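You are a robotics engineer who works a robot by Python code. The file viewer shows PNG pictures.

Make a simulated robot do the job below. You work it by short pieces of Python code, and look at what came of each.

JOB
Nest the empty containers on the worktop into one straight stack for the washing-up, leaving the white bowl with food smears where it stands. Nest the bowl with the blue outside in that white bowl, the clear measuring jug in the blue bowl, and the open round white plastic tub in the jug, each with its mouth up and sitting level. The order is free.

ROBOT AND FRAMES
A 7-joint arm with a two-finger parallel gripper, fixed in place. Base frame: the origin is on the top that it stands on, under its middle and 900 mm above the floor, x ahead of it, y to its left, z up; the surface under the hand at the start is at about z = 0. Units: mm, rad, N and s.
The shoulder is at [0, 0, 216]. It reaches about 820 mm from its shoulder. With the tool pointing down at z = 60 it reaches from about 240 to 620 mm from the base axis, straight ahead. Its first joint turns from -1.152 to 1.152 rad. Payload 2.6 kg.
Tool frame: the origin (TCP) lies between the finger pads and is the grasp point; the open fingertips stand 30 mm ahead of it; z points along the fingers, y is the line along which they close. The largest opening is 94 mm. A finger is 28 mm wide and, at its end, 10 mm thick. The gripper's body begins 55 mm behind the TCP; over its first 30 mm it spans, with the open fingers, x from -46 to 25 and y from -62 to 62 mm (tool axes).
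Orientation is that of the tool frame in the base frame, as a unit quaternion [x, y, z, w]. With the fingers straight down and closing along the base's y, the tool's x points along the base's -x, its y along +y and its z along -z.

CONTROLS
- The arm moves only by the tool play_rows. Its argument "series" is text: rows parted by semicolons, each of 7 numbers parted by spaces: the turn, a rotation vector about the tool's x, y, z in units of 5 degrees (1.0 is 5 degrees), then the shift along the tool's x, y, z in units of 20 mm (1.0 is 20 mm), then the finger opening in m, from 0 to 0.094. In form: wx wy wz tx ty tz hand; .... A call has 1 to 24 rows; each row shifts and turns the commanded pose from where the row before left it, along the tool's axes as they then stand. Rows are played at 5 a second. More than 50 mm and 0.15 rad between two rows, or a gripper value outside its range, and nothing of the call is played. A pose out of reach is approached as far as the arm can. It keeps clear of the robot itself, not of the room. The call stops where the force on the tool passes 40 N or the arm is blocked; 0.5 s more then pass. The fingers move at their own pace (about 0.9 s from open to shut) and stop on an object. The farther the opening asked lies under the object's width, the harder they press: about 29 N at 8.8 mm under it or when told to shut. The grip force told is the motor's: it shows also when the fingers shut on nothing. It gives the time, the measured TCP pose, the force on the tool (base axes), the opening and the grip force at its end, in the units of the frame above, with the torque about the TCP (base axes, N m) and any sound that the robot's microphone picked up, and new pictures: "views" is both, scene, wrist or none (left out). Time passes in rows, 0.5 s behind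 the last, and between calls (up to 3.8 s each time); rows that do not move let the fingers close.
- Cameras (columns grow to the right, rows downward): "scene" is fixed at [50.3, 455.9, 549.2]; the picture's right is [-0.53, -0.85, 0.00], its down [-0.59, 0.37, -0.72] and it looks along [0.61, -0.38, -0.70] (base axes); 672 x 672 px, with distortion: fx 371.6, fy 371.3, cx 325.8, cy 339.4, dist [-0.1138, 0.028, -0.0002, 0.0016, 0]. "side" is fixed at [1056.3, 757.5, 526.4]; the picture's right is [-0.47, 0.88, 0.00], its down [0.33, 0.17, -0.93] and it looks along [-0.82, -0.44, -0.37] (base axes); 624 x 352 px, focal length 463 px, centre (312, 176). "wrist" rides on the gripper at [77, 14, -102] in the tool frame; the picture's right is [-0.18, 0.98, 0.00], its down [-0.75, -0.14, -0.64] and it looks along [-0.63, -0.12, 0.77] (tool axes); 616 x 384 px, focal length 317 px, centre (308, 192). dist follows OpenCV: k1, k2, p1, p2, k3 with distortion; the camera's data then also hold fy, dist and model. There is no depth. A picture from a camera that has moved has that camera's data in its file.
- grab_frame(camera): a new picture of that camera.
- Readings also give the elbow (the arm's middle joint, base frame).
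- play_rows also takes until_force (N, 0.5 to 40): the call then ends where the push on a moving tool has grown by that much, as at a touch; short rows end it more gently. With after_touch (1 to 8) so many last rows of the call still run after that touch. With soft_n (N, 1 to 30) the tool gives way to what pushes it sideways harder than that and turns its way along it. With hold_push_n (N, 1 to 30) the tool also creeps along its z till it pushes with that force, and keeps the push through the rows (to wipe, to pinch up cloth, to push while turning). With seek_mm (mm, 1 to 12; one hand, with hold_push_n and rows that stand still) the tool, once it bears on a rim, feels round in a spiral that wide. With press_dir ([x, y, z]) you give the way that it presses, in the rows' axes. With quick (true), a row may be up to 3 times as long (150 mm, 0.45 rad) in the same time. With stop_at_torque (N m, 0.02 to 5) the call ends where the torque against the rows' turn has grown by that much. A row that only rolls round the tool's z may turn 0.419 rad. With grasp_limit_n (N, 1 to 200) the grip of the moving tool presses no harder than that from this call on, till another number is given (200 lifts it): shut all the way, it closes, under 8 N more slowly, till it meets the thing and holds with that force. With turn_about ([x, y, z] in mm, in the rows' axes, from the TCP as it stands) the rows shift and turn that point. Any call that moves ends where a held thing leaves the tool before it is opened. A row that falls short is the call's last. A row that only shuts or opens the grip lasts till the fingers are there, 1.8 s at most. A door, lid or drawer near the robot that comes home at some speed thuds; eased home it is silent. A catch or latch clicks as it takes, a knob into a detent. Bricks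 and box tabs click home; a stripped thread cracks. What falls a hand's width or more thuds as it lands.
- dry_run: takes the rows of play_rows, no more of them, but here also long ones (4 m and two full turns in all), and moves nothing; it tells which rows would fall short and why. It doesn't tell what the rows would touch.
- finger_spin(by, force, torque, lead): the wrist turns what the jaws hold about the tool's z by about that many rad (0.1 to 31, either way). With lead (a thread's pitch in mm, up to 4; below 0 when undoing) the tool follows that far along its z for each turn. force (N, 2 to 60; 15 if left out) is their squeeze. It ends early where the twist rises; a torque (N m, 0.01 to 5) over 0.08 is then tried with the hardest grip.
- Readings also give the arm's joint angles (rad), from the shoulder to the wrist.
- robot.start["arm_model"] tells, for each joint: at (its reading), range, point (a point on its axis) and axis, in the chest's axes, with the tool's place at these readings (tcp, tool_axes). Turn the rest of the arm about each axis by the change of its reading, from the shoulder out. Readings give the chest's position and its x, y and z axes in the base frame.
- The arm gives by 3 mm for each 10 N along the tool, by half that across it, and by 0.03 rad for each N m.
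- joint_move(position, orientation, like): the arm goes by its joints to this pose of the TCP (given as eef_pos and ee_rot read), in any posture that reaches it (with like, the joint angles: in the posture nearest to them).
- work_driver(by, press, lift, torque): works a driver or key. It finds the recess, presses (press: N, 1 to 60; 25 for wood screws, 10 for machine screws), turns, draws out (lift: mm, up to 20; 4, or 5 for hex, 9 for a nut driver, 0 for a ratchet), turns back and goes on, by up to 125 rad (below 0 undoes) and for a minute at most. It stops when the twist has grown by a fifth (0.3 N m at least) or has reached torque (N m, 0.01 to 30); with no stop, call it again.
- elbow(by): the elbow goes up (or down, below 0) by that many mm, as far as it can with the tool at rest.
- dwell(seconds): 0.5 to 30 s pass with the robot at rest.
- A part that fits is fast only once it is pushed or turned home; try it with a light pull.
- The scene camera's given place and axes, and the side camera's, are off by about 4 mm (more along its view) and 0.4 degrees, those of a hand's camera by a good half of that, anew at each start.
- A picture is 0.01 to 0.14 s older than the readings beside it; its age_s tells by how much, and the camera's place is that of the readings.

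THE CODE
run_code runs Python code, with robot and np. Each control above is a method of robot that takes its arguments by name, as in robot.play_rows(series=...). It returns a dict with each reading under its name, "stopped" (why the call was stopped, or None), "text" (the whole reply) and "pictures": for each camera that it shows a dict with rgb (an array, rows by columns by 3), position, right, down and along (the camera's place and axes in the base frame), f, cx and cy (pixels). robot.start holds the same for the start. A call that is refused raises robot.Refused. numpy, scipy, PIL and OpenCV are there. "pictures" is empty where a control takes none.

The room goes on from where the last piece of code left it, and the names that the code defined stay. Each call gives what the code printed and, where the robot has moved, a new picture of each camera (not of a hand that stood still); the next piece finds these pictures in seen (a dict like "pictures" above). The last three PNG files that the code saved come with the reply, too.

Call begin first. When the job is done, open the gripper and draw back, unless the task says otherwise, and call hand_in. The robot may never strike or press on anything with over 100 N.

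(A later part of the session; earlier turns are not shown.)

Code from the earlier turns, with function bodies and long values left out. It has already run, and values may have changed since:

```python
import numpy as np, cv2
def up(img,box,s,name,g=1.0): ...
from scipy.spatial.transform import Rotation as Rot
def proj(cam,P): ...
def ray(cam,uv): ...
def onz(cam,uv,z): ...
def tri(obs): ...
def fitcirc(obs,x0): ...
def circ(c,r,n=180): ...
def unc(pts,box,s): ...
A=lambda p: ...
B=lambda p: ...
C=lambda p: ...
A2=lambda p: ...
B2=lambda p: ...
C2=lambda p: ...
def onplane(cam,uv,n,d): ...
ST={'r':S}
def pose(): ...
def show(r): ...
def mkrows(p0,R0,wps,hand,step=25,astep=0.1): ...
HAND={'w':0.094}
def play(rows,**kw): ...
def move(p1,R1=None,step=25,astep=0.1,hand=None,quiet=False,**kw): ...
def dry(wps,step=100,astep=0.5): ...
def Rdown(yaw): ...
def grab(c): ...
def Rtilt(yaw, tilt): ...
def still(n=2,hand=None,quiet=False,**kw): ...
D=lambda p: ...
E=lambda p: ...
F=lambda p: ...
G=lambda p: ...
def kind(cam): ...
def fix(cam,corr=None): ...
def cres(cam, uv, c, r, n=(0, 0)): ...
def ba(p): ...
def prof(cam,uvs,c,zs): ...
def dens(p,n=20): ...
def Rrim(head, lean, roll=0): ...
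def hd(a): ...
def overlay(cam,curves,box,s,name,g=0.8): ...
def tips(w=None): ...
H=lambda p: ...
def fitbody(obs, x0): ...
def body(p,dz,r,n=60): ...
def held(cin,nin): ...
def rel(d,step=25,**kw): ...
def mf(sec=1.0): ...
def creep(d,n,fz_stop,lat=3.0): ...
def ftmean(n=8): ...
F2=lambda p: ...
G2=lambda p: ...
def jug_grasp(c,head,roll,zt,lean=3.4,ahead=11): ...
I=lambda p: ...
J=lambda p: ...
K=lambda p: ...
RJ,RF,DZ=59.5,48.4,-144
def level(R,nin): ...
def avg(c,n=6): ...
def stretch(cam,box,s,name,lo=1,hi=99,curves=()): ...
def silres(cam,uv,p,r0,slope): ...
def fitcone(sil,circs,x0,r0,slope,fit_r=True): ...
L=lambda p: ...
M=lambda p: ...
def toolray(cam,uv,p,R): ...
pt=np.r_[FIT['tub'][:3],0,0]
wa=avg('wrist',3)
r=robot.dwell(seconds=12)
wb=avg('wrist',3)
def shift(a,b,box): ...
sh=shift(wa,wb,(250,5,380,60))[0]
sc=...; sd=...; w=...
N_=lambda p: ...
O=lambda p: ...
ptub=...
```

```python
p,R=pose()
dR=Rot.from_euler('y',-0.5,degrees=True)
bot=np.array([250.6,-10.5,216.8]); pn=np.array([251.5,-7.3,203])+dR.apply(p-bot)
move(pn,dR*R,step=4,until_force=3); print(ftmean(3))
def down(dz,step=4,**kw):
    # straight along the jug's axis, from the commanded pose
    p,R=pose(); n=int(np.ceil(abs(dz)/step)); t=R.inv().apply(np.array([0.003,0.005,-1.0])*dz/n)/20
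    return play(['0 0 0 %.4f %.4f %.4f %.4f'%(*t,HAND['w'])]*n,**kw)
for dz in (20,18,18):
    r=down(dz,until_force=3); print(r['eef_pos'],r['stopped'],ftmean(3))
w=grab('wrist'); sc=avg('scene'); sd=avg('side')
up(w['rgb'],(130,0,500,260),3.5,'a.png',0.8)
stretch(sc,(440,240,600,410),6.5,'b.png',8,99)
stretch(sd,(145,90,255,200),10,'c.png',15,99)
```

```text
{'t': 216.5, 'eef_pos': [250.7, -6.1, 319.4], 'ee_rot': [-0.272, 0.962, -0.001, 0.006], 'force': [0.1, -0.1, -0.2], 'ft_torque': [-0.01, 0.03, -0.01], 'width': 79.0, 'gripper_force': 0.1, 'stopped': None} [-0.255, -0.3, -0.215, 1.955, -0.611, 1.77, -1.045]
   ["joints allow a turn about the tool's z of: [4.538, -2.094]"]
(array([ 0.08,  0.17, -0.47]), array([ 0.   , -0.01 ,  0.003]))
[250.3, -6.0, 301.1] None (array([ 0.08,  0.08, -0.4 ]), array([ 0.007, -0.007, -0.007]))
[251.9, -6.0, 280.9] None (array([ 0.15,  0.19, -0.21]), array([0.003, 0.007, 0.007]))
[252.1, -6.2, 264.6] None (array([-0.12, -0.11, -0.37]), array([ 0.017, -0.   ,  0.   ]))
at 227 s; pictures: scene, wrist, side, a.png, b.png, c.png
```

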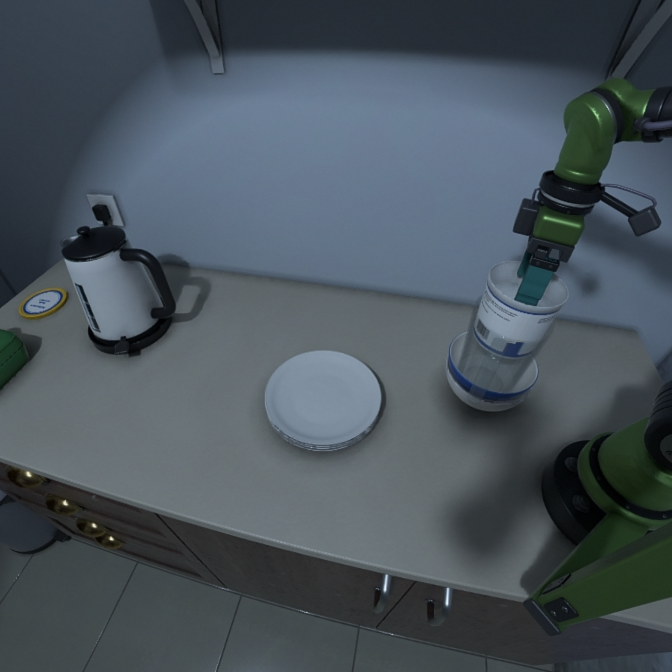

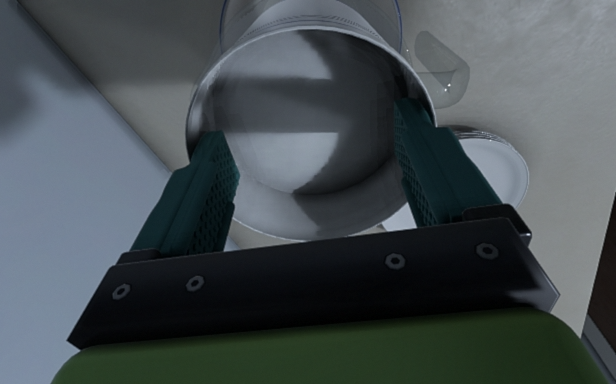

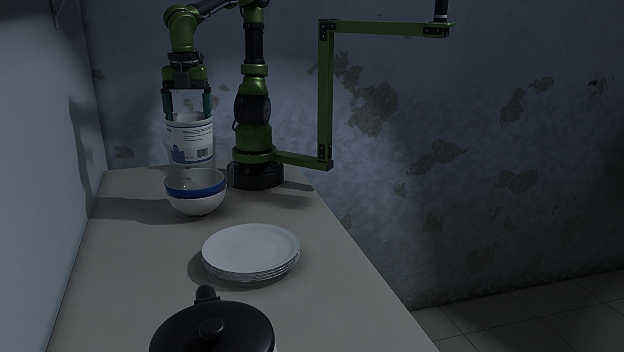

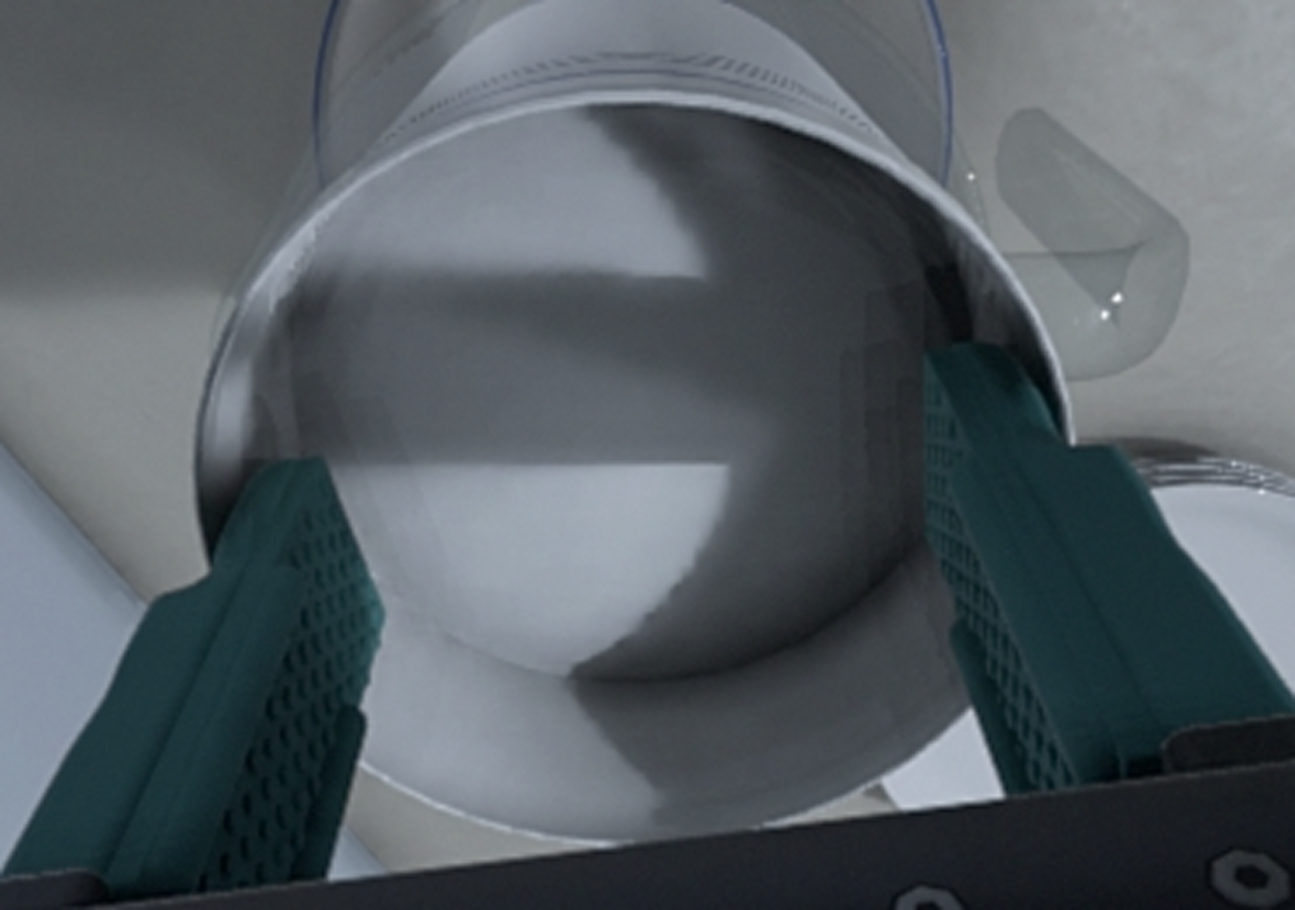

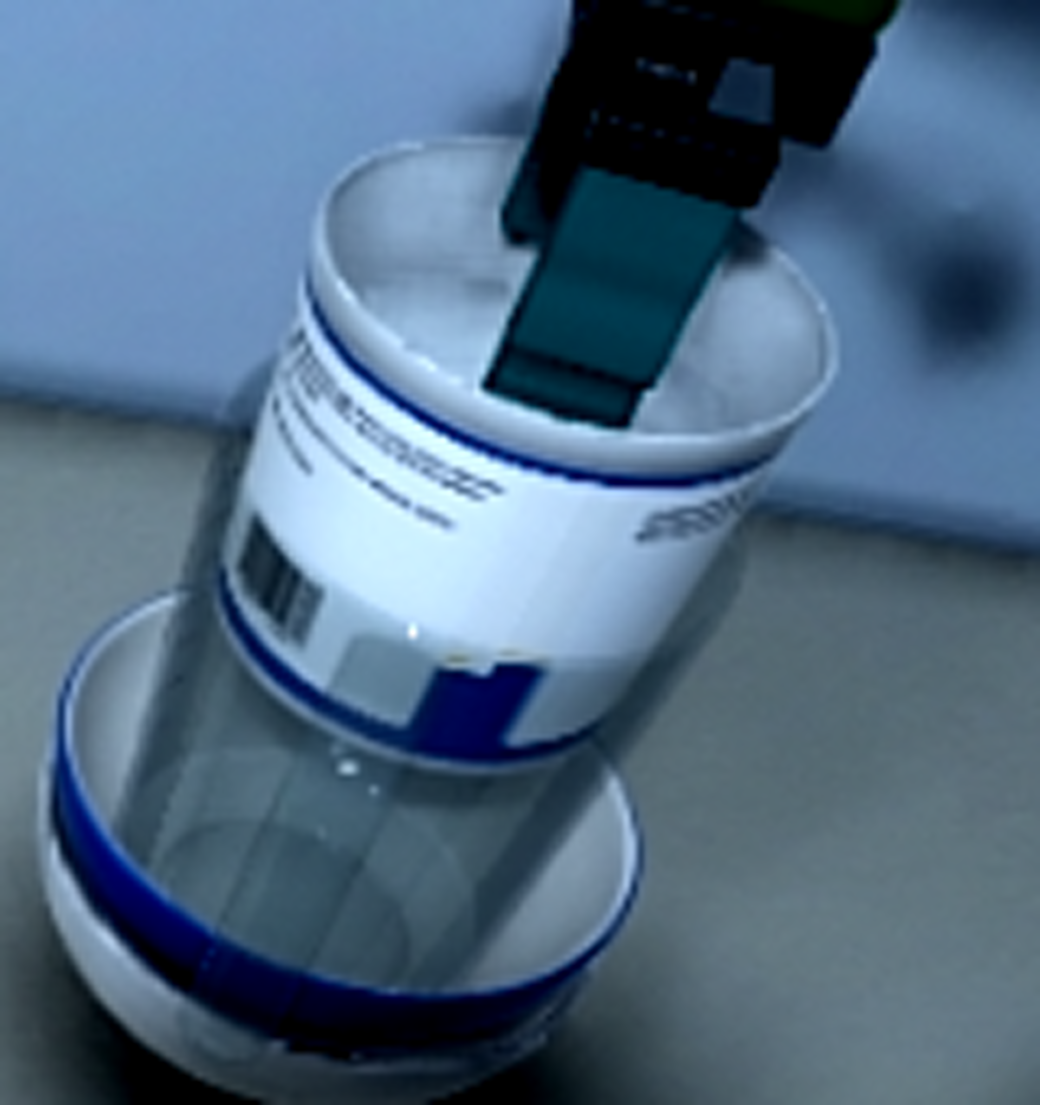

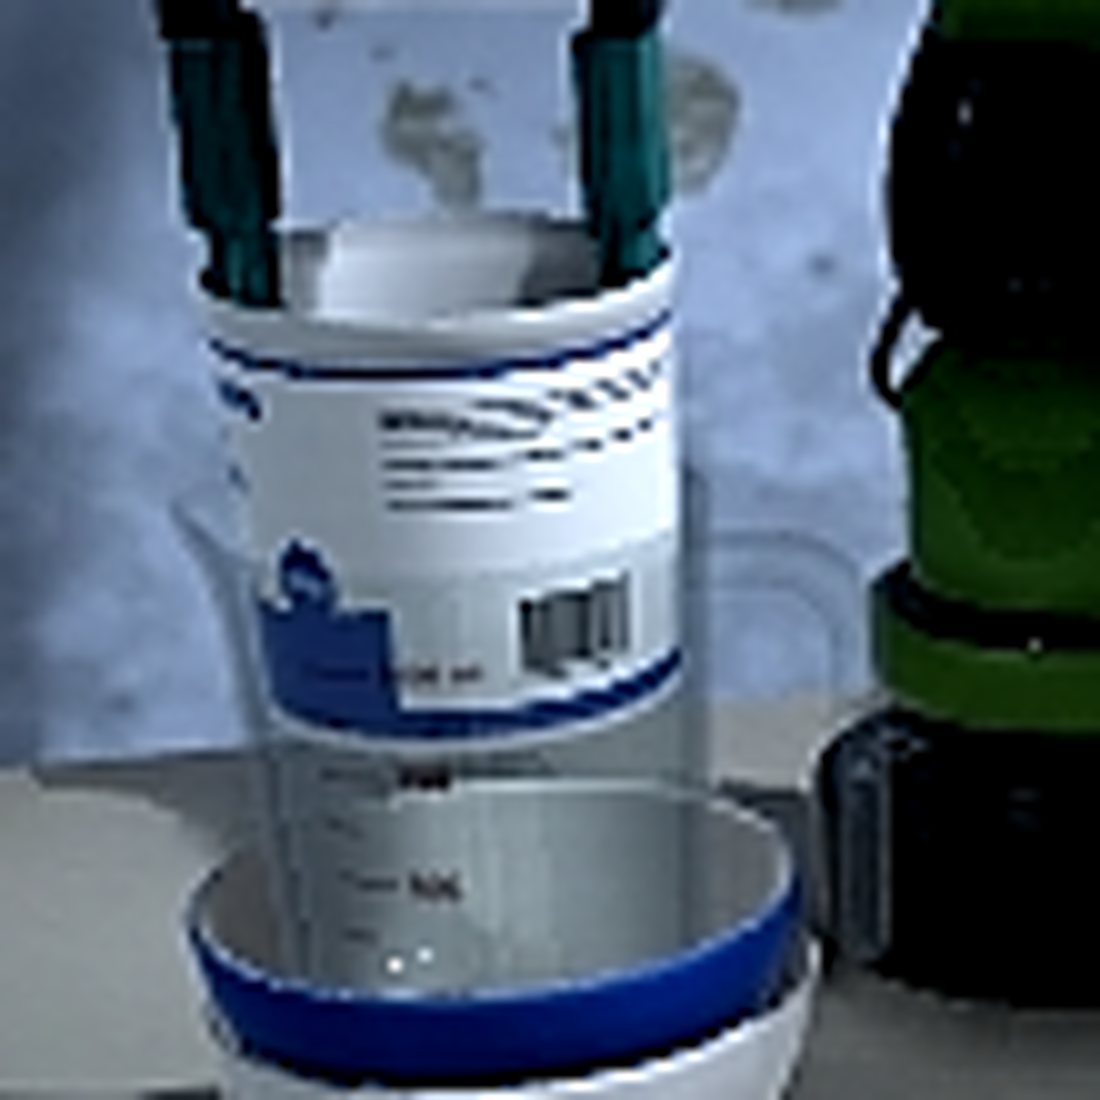

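```python
def sink(steps):
    for dz in steps:
        r=down(dz,step=2,until_force=3); f,t=ftmean(3); print(ST['r']['eef_pos'],r['stopped'],f,t,ST['r']['width'])
        if f[2]>0.15 or np.hypot(*f[:2])>0.55: break
sink([8,8,6,6,6,5,5,4,4,4])
w=grab('wrist'); sc=avg('scene'); sd=avg('side')
up(w['rgb'],(130,0,500,260),3.5,'a.png',0.8)
stretch(sc,(440,240,600,410),6.5,'b.png',8,99)
stretch(sd,(145,90,255,200),10,'c.png',15,99)
```

```text
[250.7, -5.1, 256.0] None [ 0.08  0.01 -0.25] [-0.013 -0.003  0.   ] 79.0
[250.8, -6.0, 247.4] None [ 0.16 -0.17 -0.54] [0.01  0.007 0.003] 79.0
[250.1, -6.1, 241.6] None [-0.03 -0.05 -0.05] [ 0.01   0.003 -0.003] 79.0
[251.7, -5.2, 236.5] None [-0.27  0.16 -0.43] [0.023 0.007 0.01 ] 79.0
[252.9, -5.3, 230.7] None [-0.09 -0.02 -0.24] [-0.003 -0.003 -0.003] 79.0
[252.5, -5.0, 224.7] None [ 0.06  0.18 -0.36] [-0.003 -0.017  0.   ] 79.0
[252.1, -6.3, 221.5] None [-0.08  0.21 -0.42] [0.007 0.01  0.   ] 79.0
[252.8, -5.0, 216.3] None [-0.21  0.08 -0.6 ] [-0.01  -0.017 -0.01 ] 79.0
[251.8, -6.8, 212.4] None [ 0.02  0.2  -0.36] [-0.01  -0.013 -0.007] 79.0
[251.5, -5.7, 207.6] None [-0.15  0.   -0.39] [0.023 0.05  0.01 ] 79.0
at 252 s; pictures: scene, wrist, side, a.png, b.png, c.png
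```

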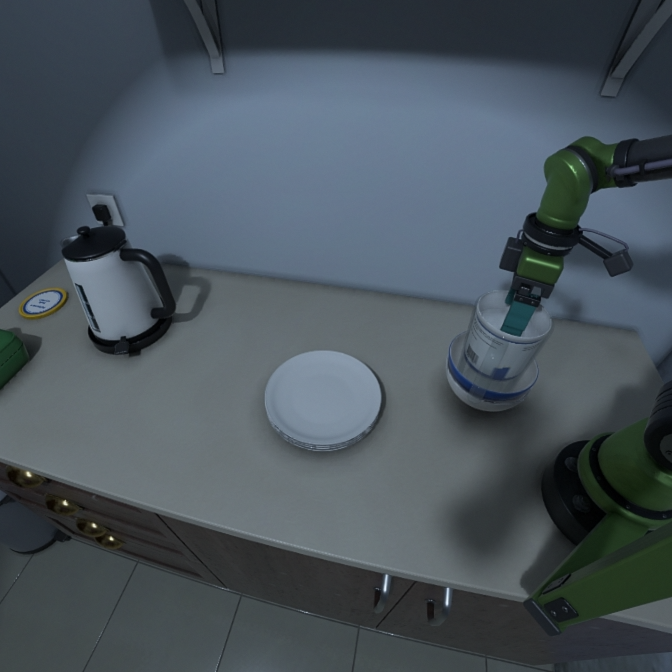

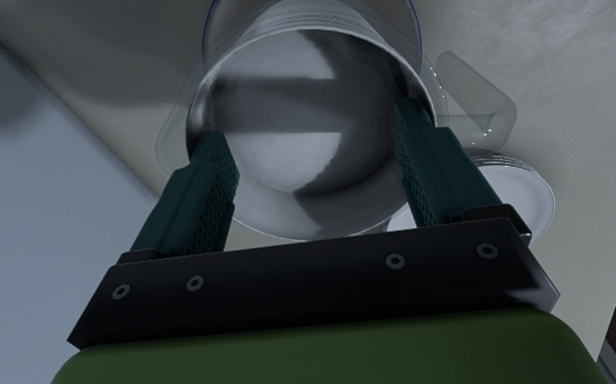

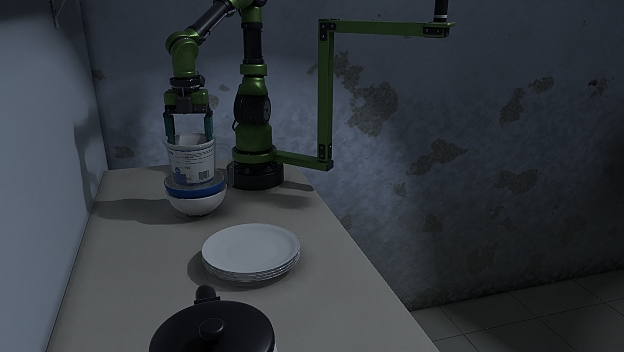

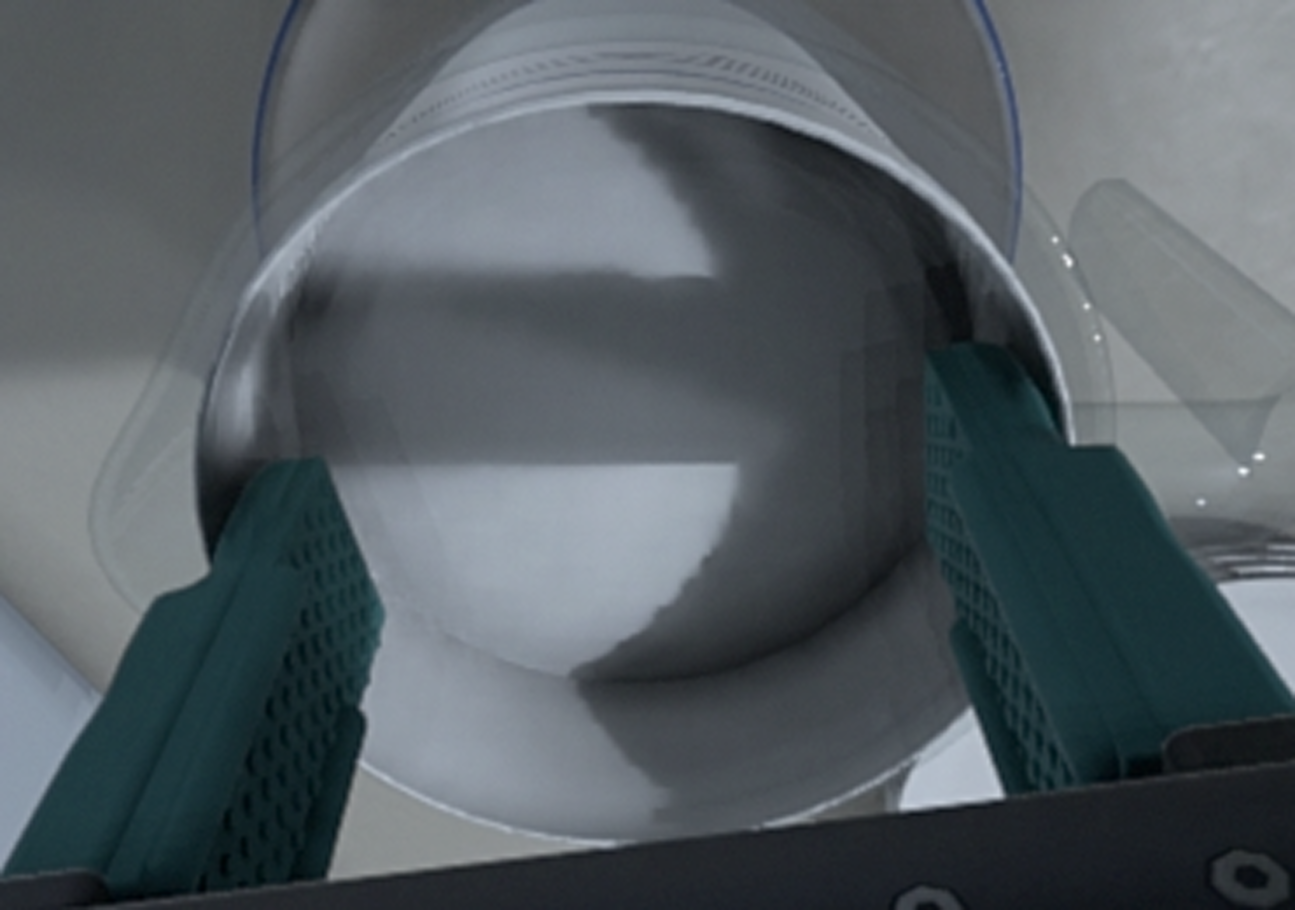

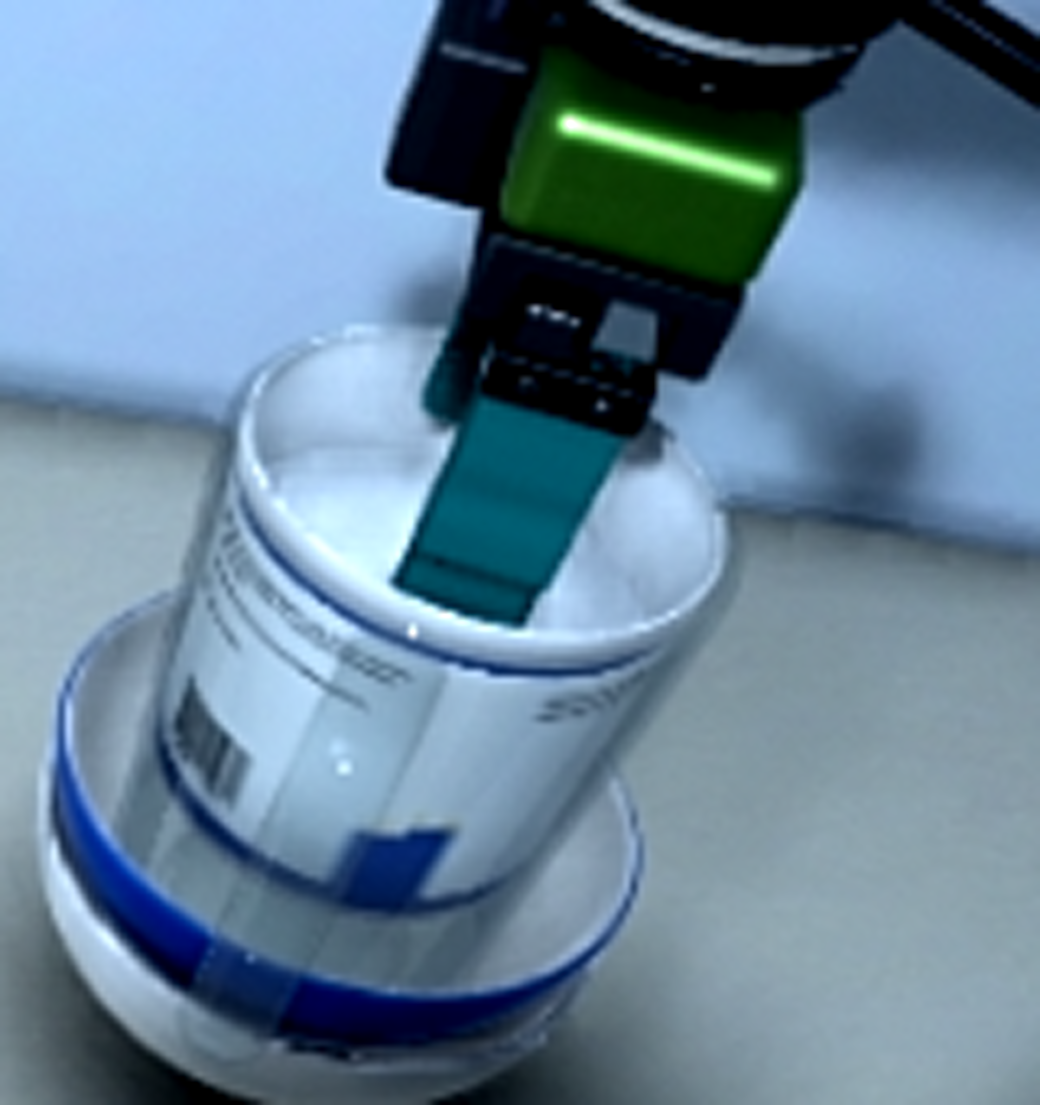

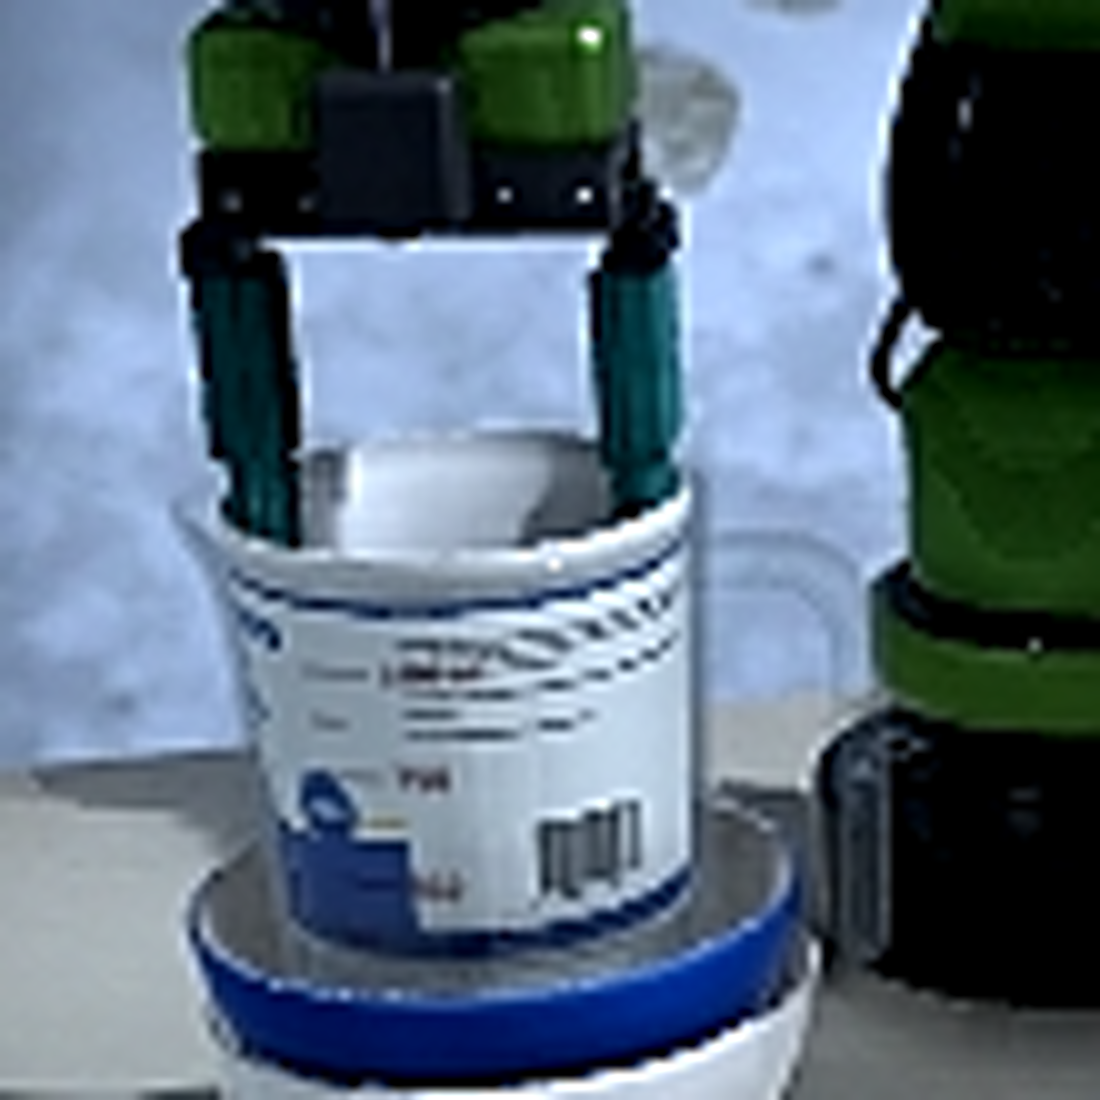

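```python
sink([3]*14)
w=grab('wrist'); sc=avg('scene'); sd=avg('side')
up(w['rgb'],(110,0,520,260),3.2,'a.png',0.8)
stretch(sc,(440,255,600,415),6.5,'b.png',8,99)
stretch(sd,(145,105,255,215),10,'c.png',15,99)
```

```text
[252.6, -6.5, 205.8] None [-0.3   0.3  -0.19] [ 0.033  0.027 -0.003] 79.1
[252.6, -6.1, 202.2] None [-0.57  0.08 -0.35] [-0.007  0.04  -0.02 ] 79.1
at 256 s; pictures: scene, wrist, side, a.png, b.png, c.png
```

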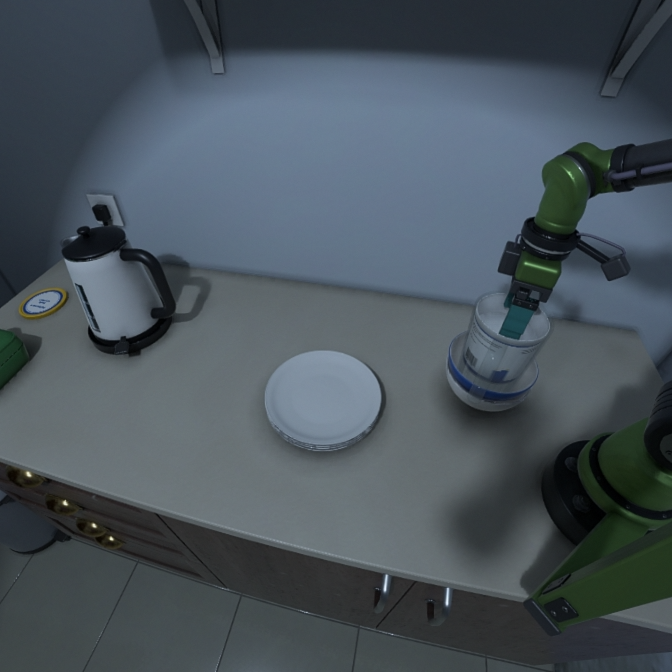

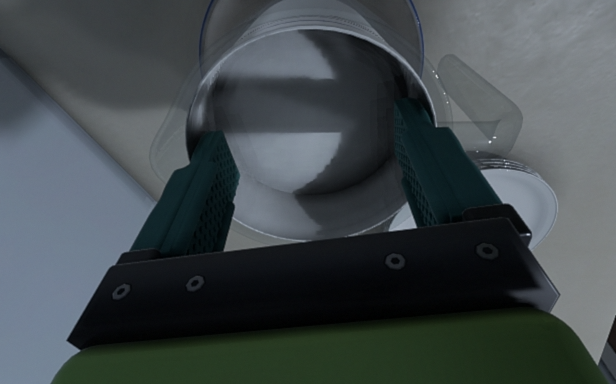

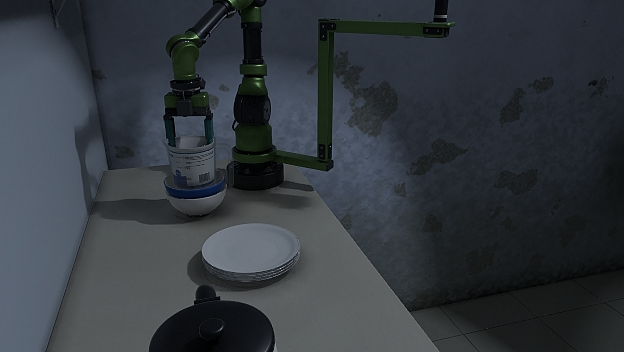

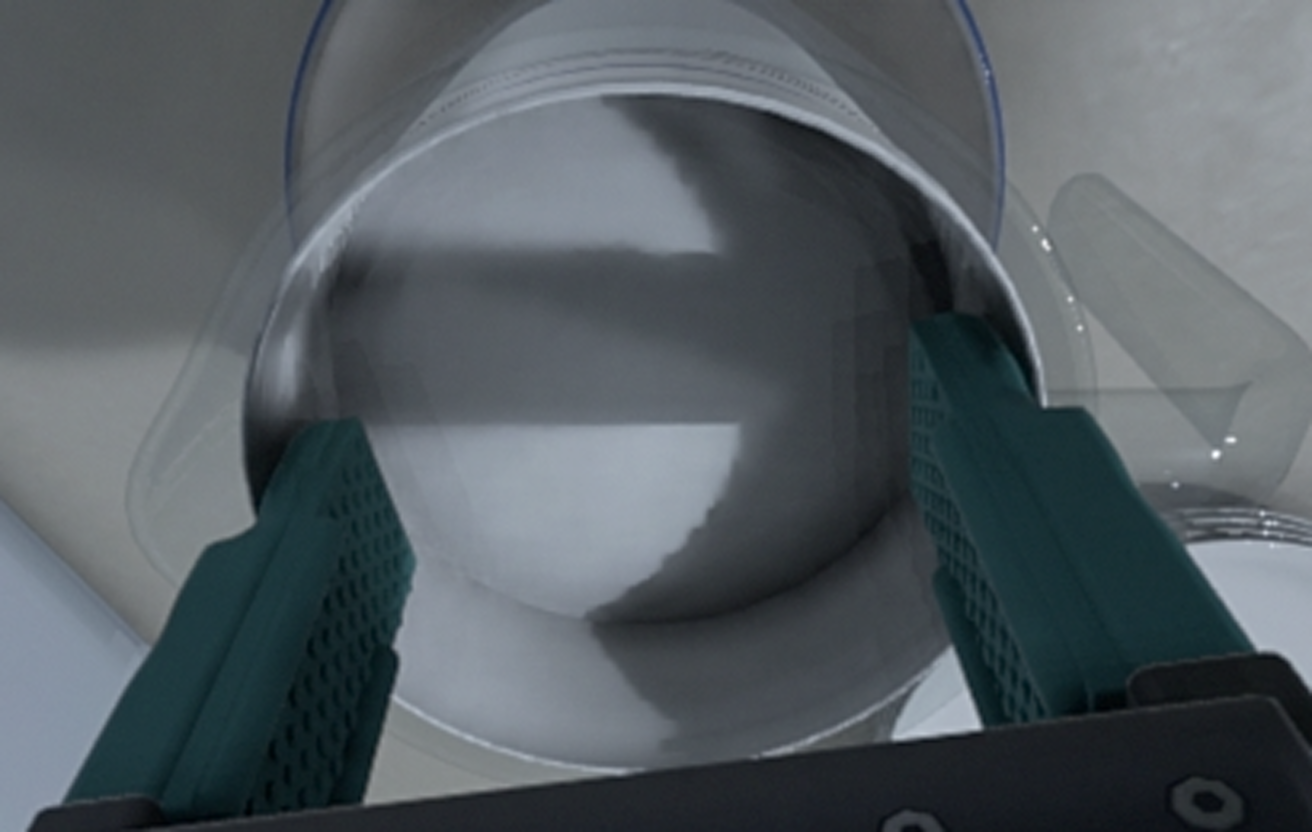

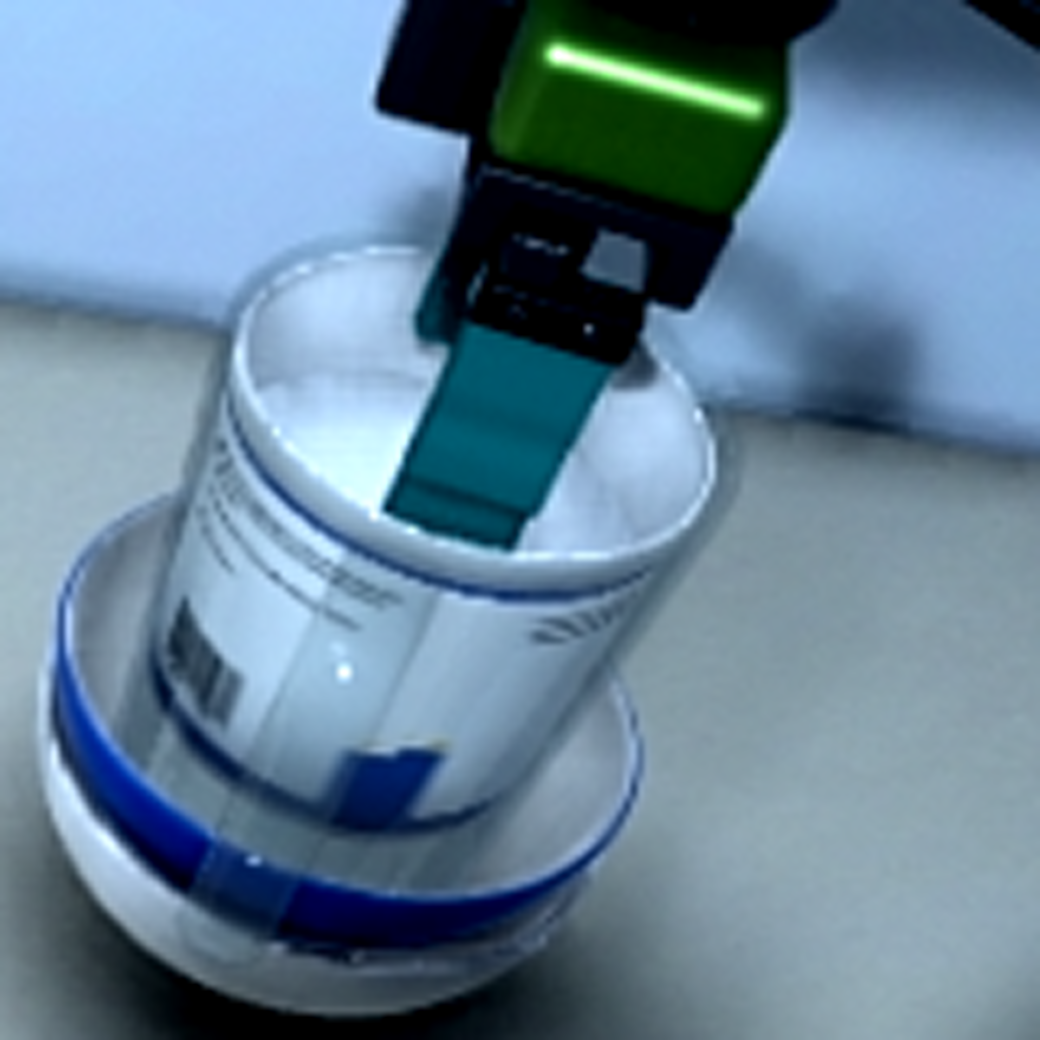

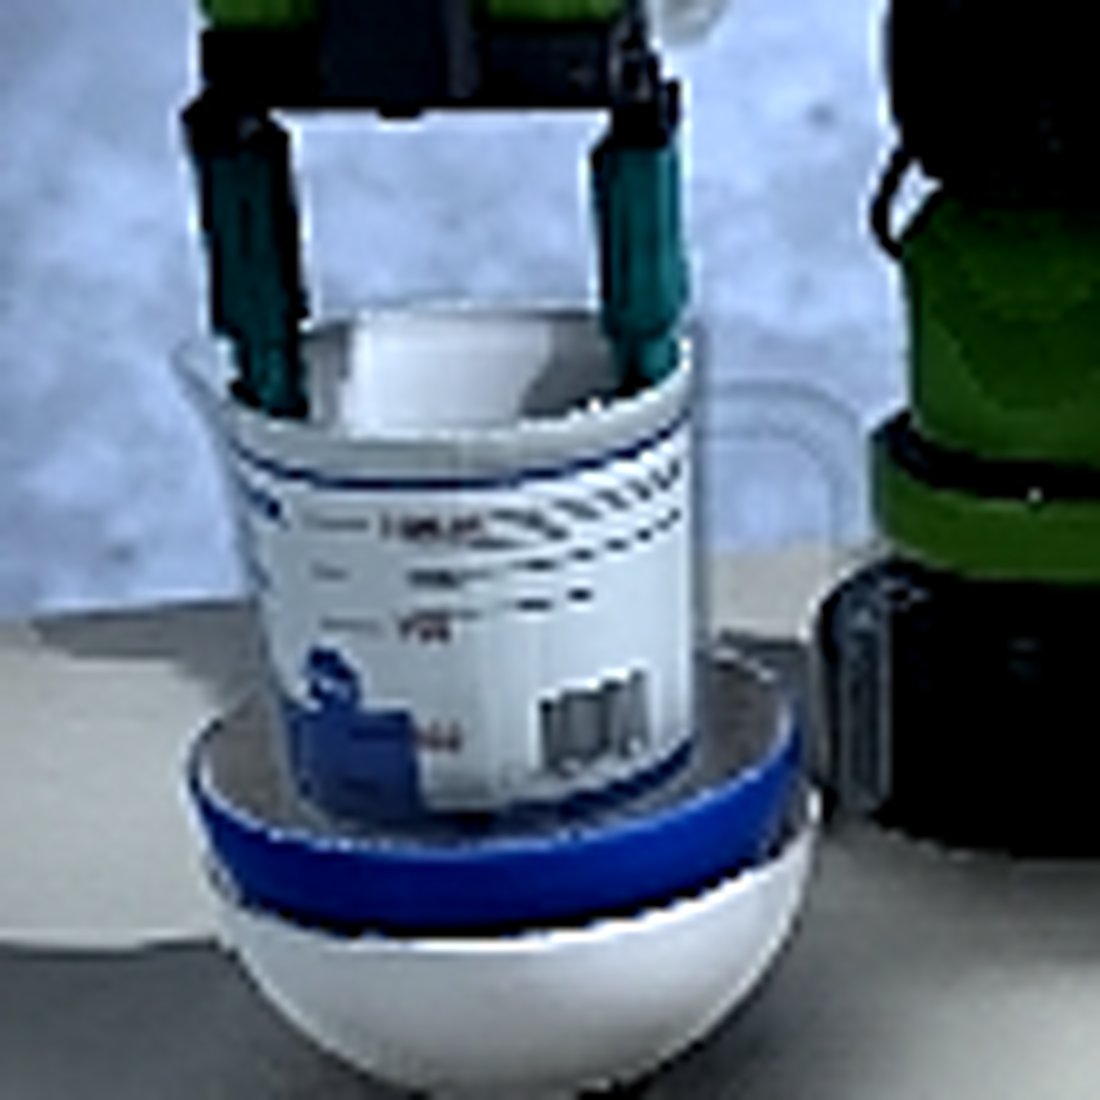

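```python
def shiftc(d,n=1):
    p,R=pose(); t=R.inv().apply(np.array(d,float)/n)/20
    return play(['0 0 0 %.4f %.4f %.4f %.4f'%(*t,HAND['w'])]*n)
shiftc([-1.3,0,0]); f,t=ftmean(6); print(ST['r']['eef_pos'],f,t)
for i in range(14):
    lat=np.array([-t[1],t[0],0])/0.11   # side force at the tub's base, from the torque
    corr=np.clip(0.5*(lat+np.r_[f[:2],0]),-0.6,0.6)*(np.hypot(*lat[:2])>0.2)
    shiftc(corr+[0,0,-2.5],2); f,t=ftmean(5); print(ST['r']['eef_pos'],corr.round(1),f,t)
    if f[2]>0.3 or np.hypot(*f[:2])>0.8: break
w=grab('wrist'); sc=avg('scene'); sd=avg('side')
up(w['rgb'],(110,0,520,260),3.2,'a.png',0.8)
stretch(sc,(440,255,600,415),6.5,'b.png',8,99)
stretch(sd,(145,105,255,215),10,'c.png',15,99)
```

```text
[251.5, -5.2, 202.1] [-0.01  0.17 -0.37] [ 0.005  0.013 -0.005]
[250.7, -4.4, 199.5] [-0.  0.  0.] [-0.    0.12 -0.34] [0.004 0.006 0.008]
[251.3, -5.9, 198.0] [-0.  0.  0.] [ 0.2  -0.11 -0.42] [ 0.002 -0.002 -0.014]
[251.5, -6.3, 194.6] [ 0. -0.  0.] [-0.18  0.08 -0.46] [ 0.024  0.012 -0.002]
[250.6, -4.7, 192.5] [-0.1  0.1  0. ] [-0.23  0.63  1.32] [ 0.048  0.032 -0.02 ]
at 273 s; pictures: scene, wrist, side, a.png, b.png, c.png
```

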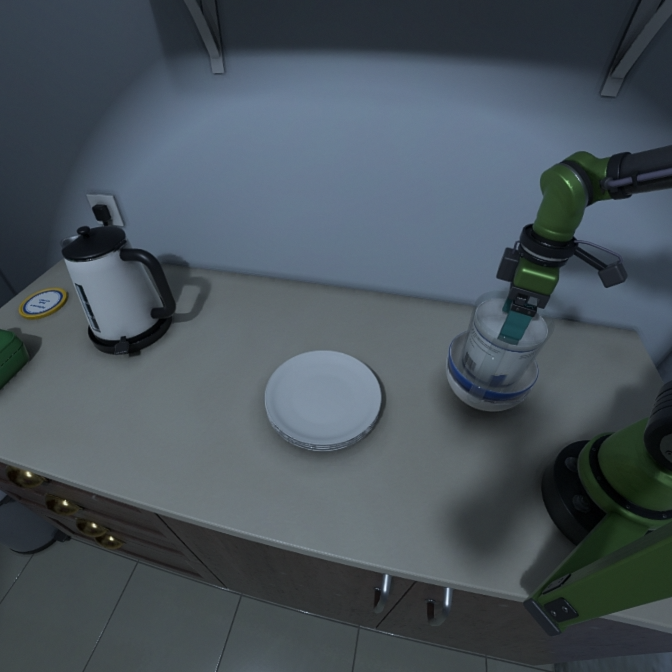

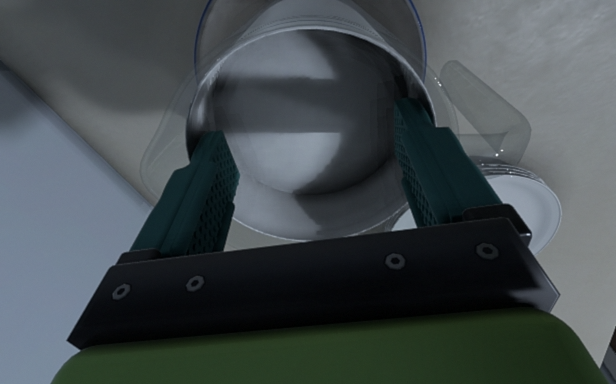

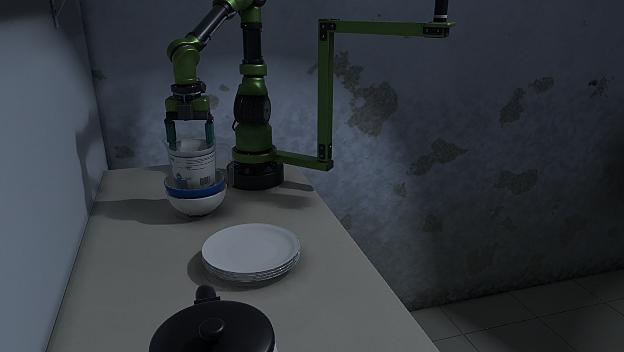

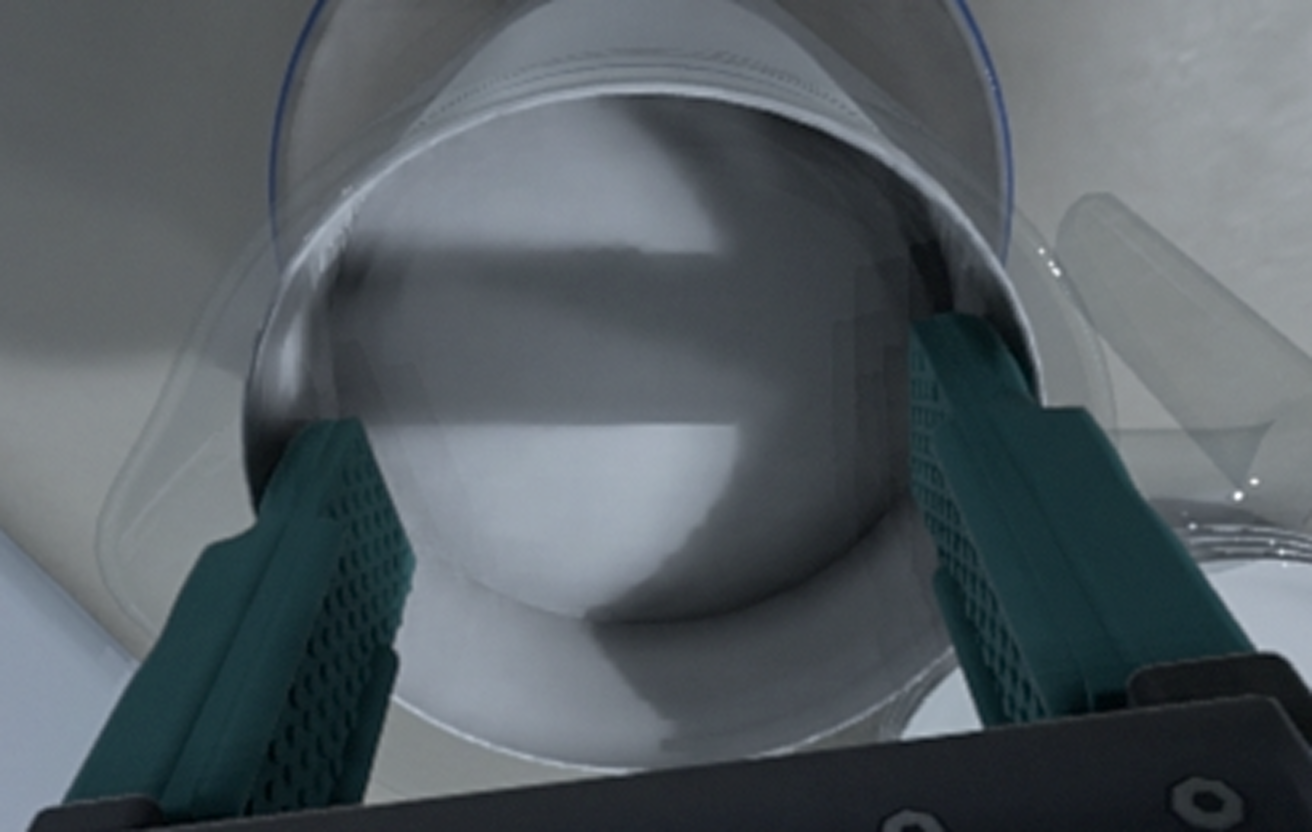

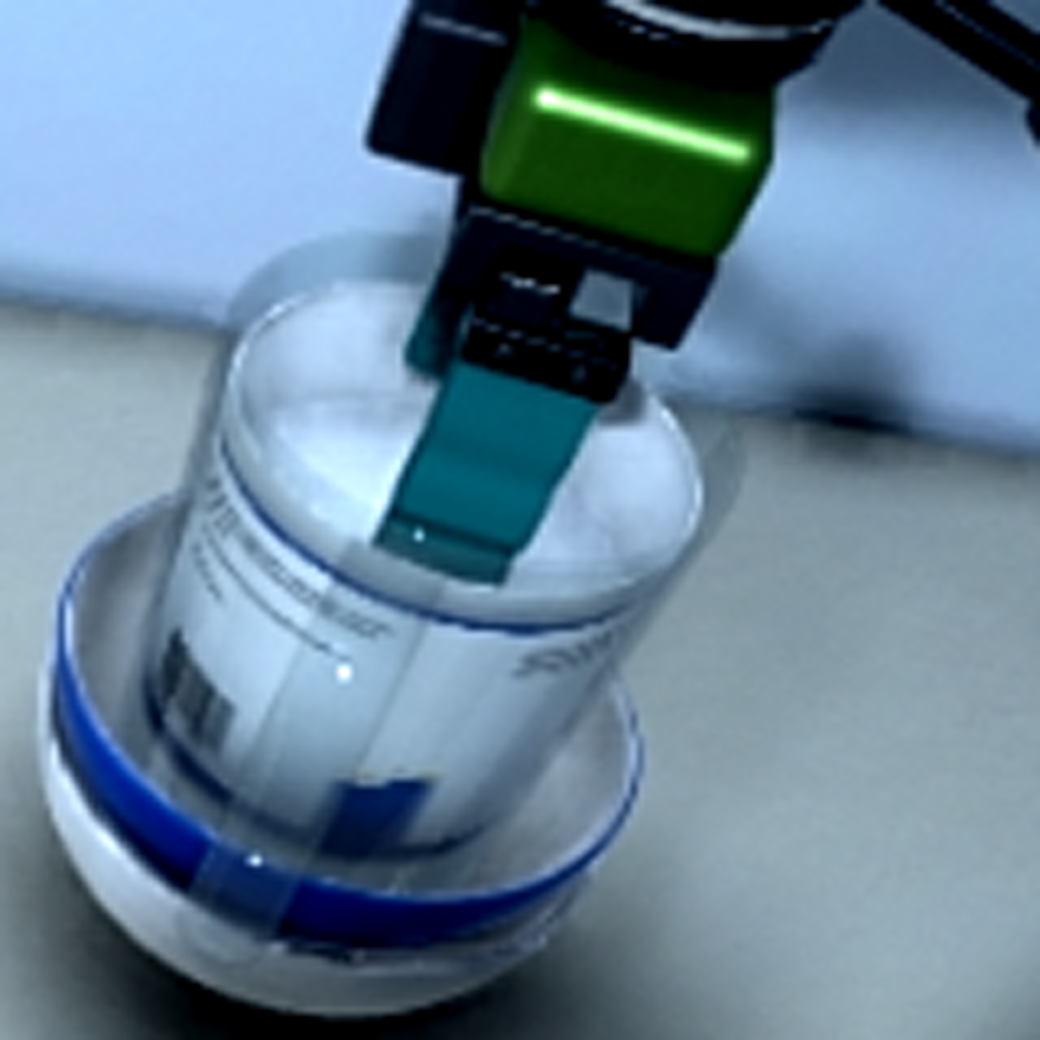

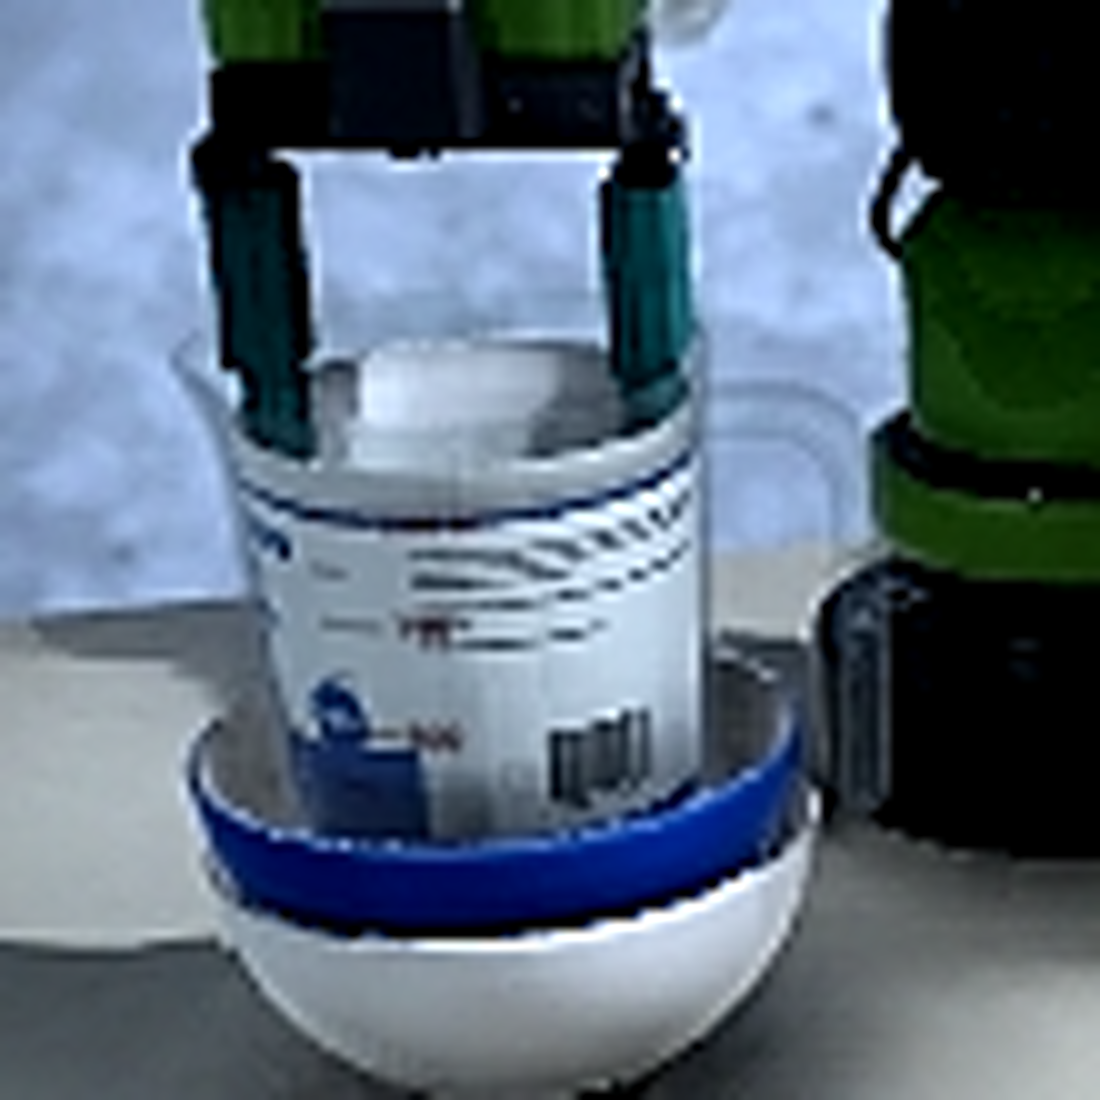

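```python
for wd in (0.080,0.076,0.070,0.060):
    still(3,hand=wd,quiet=True); f,t=ftmean(2); print(wd,ST['r']['width'],f,t,[l for l in ST['r']['text'].split('\n') if 'sound' in l or 'hear' in l])
w=grab('wrist'); sc=avg('scene'); sd=avg('side')
up(w['rgb'],(110,0,520,260),3.2,'a.png',0.8)
stretch(sc,(440,255,600,415),6.5,'b.png',8,99)
stretch(sd,(145,105,255,215),10,'c.png',15,99)
```

```text
0.08 79.0 [-0.26 -0.14  0.  ] [-0.02   0.005 -0.01 ] []
0.076 75.9 [0.08 0.04 0.08] [-0.02  -0.025 -0.01 ] []
0.07 69.7 [ 0.04  0.03 -0.12] [-0.005 -0.005  0.02 ] []
0.06 60.0 [-0.02  0.1   0.18] [ 0.005  0.    -0.02 ] []
at 282 s; pictures: scene, wrist, side, a.png, b.png, c.png
```

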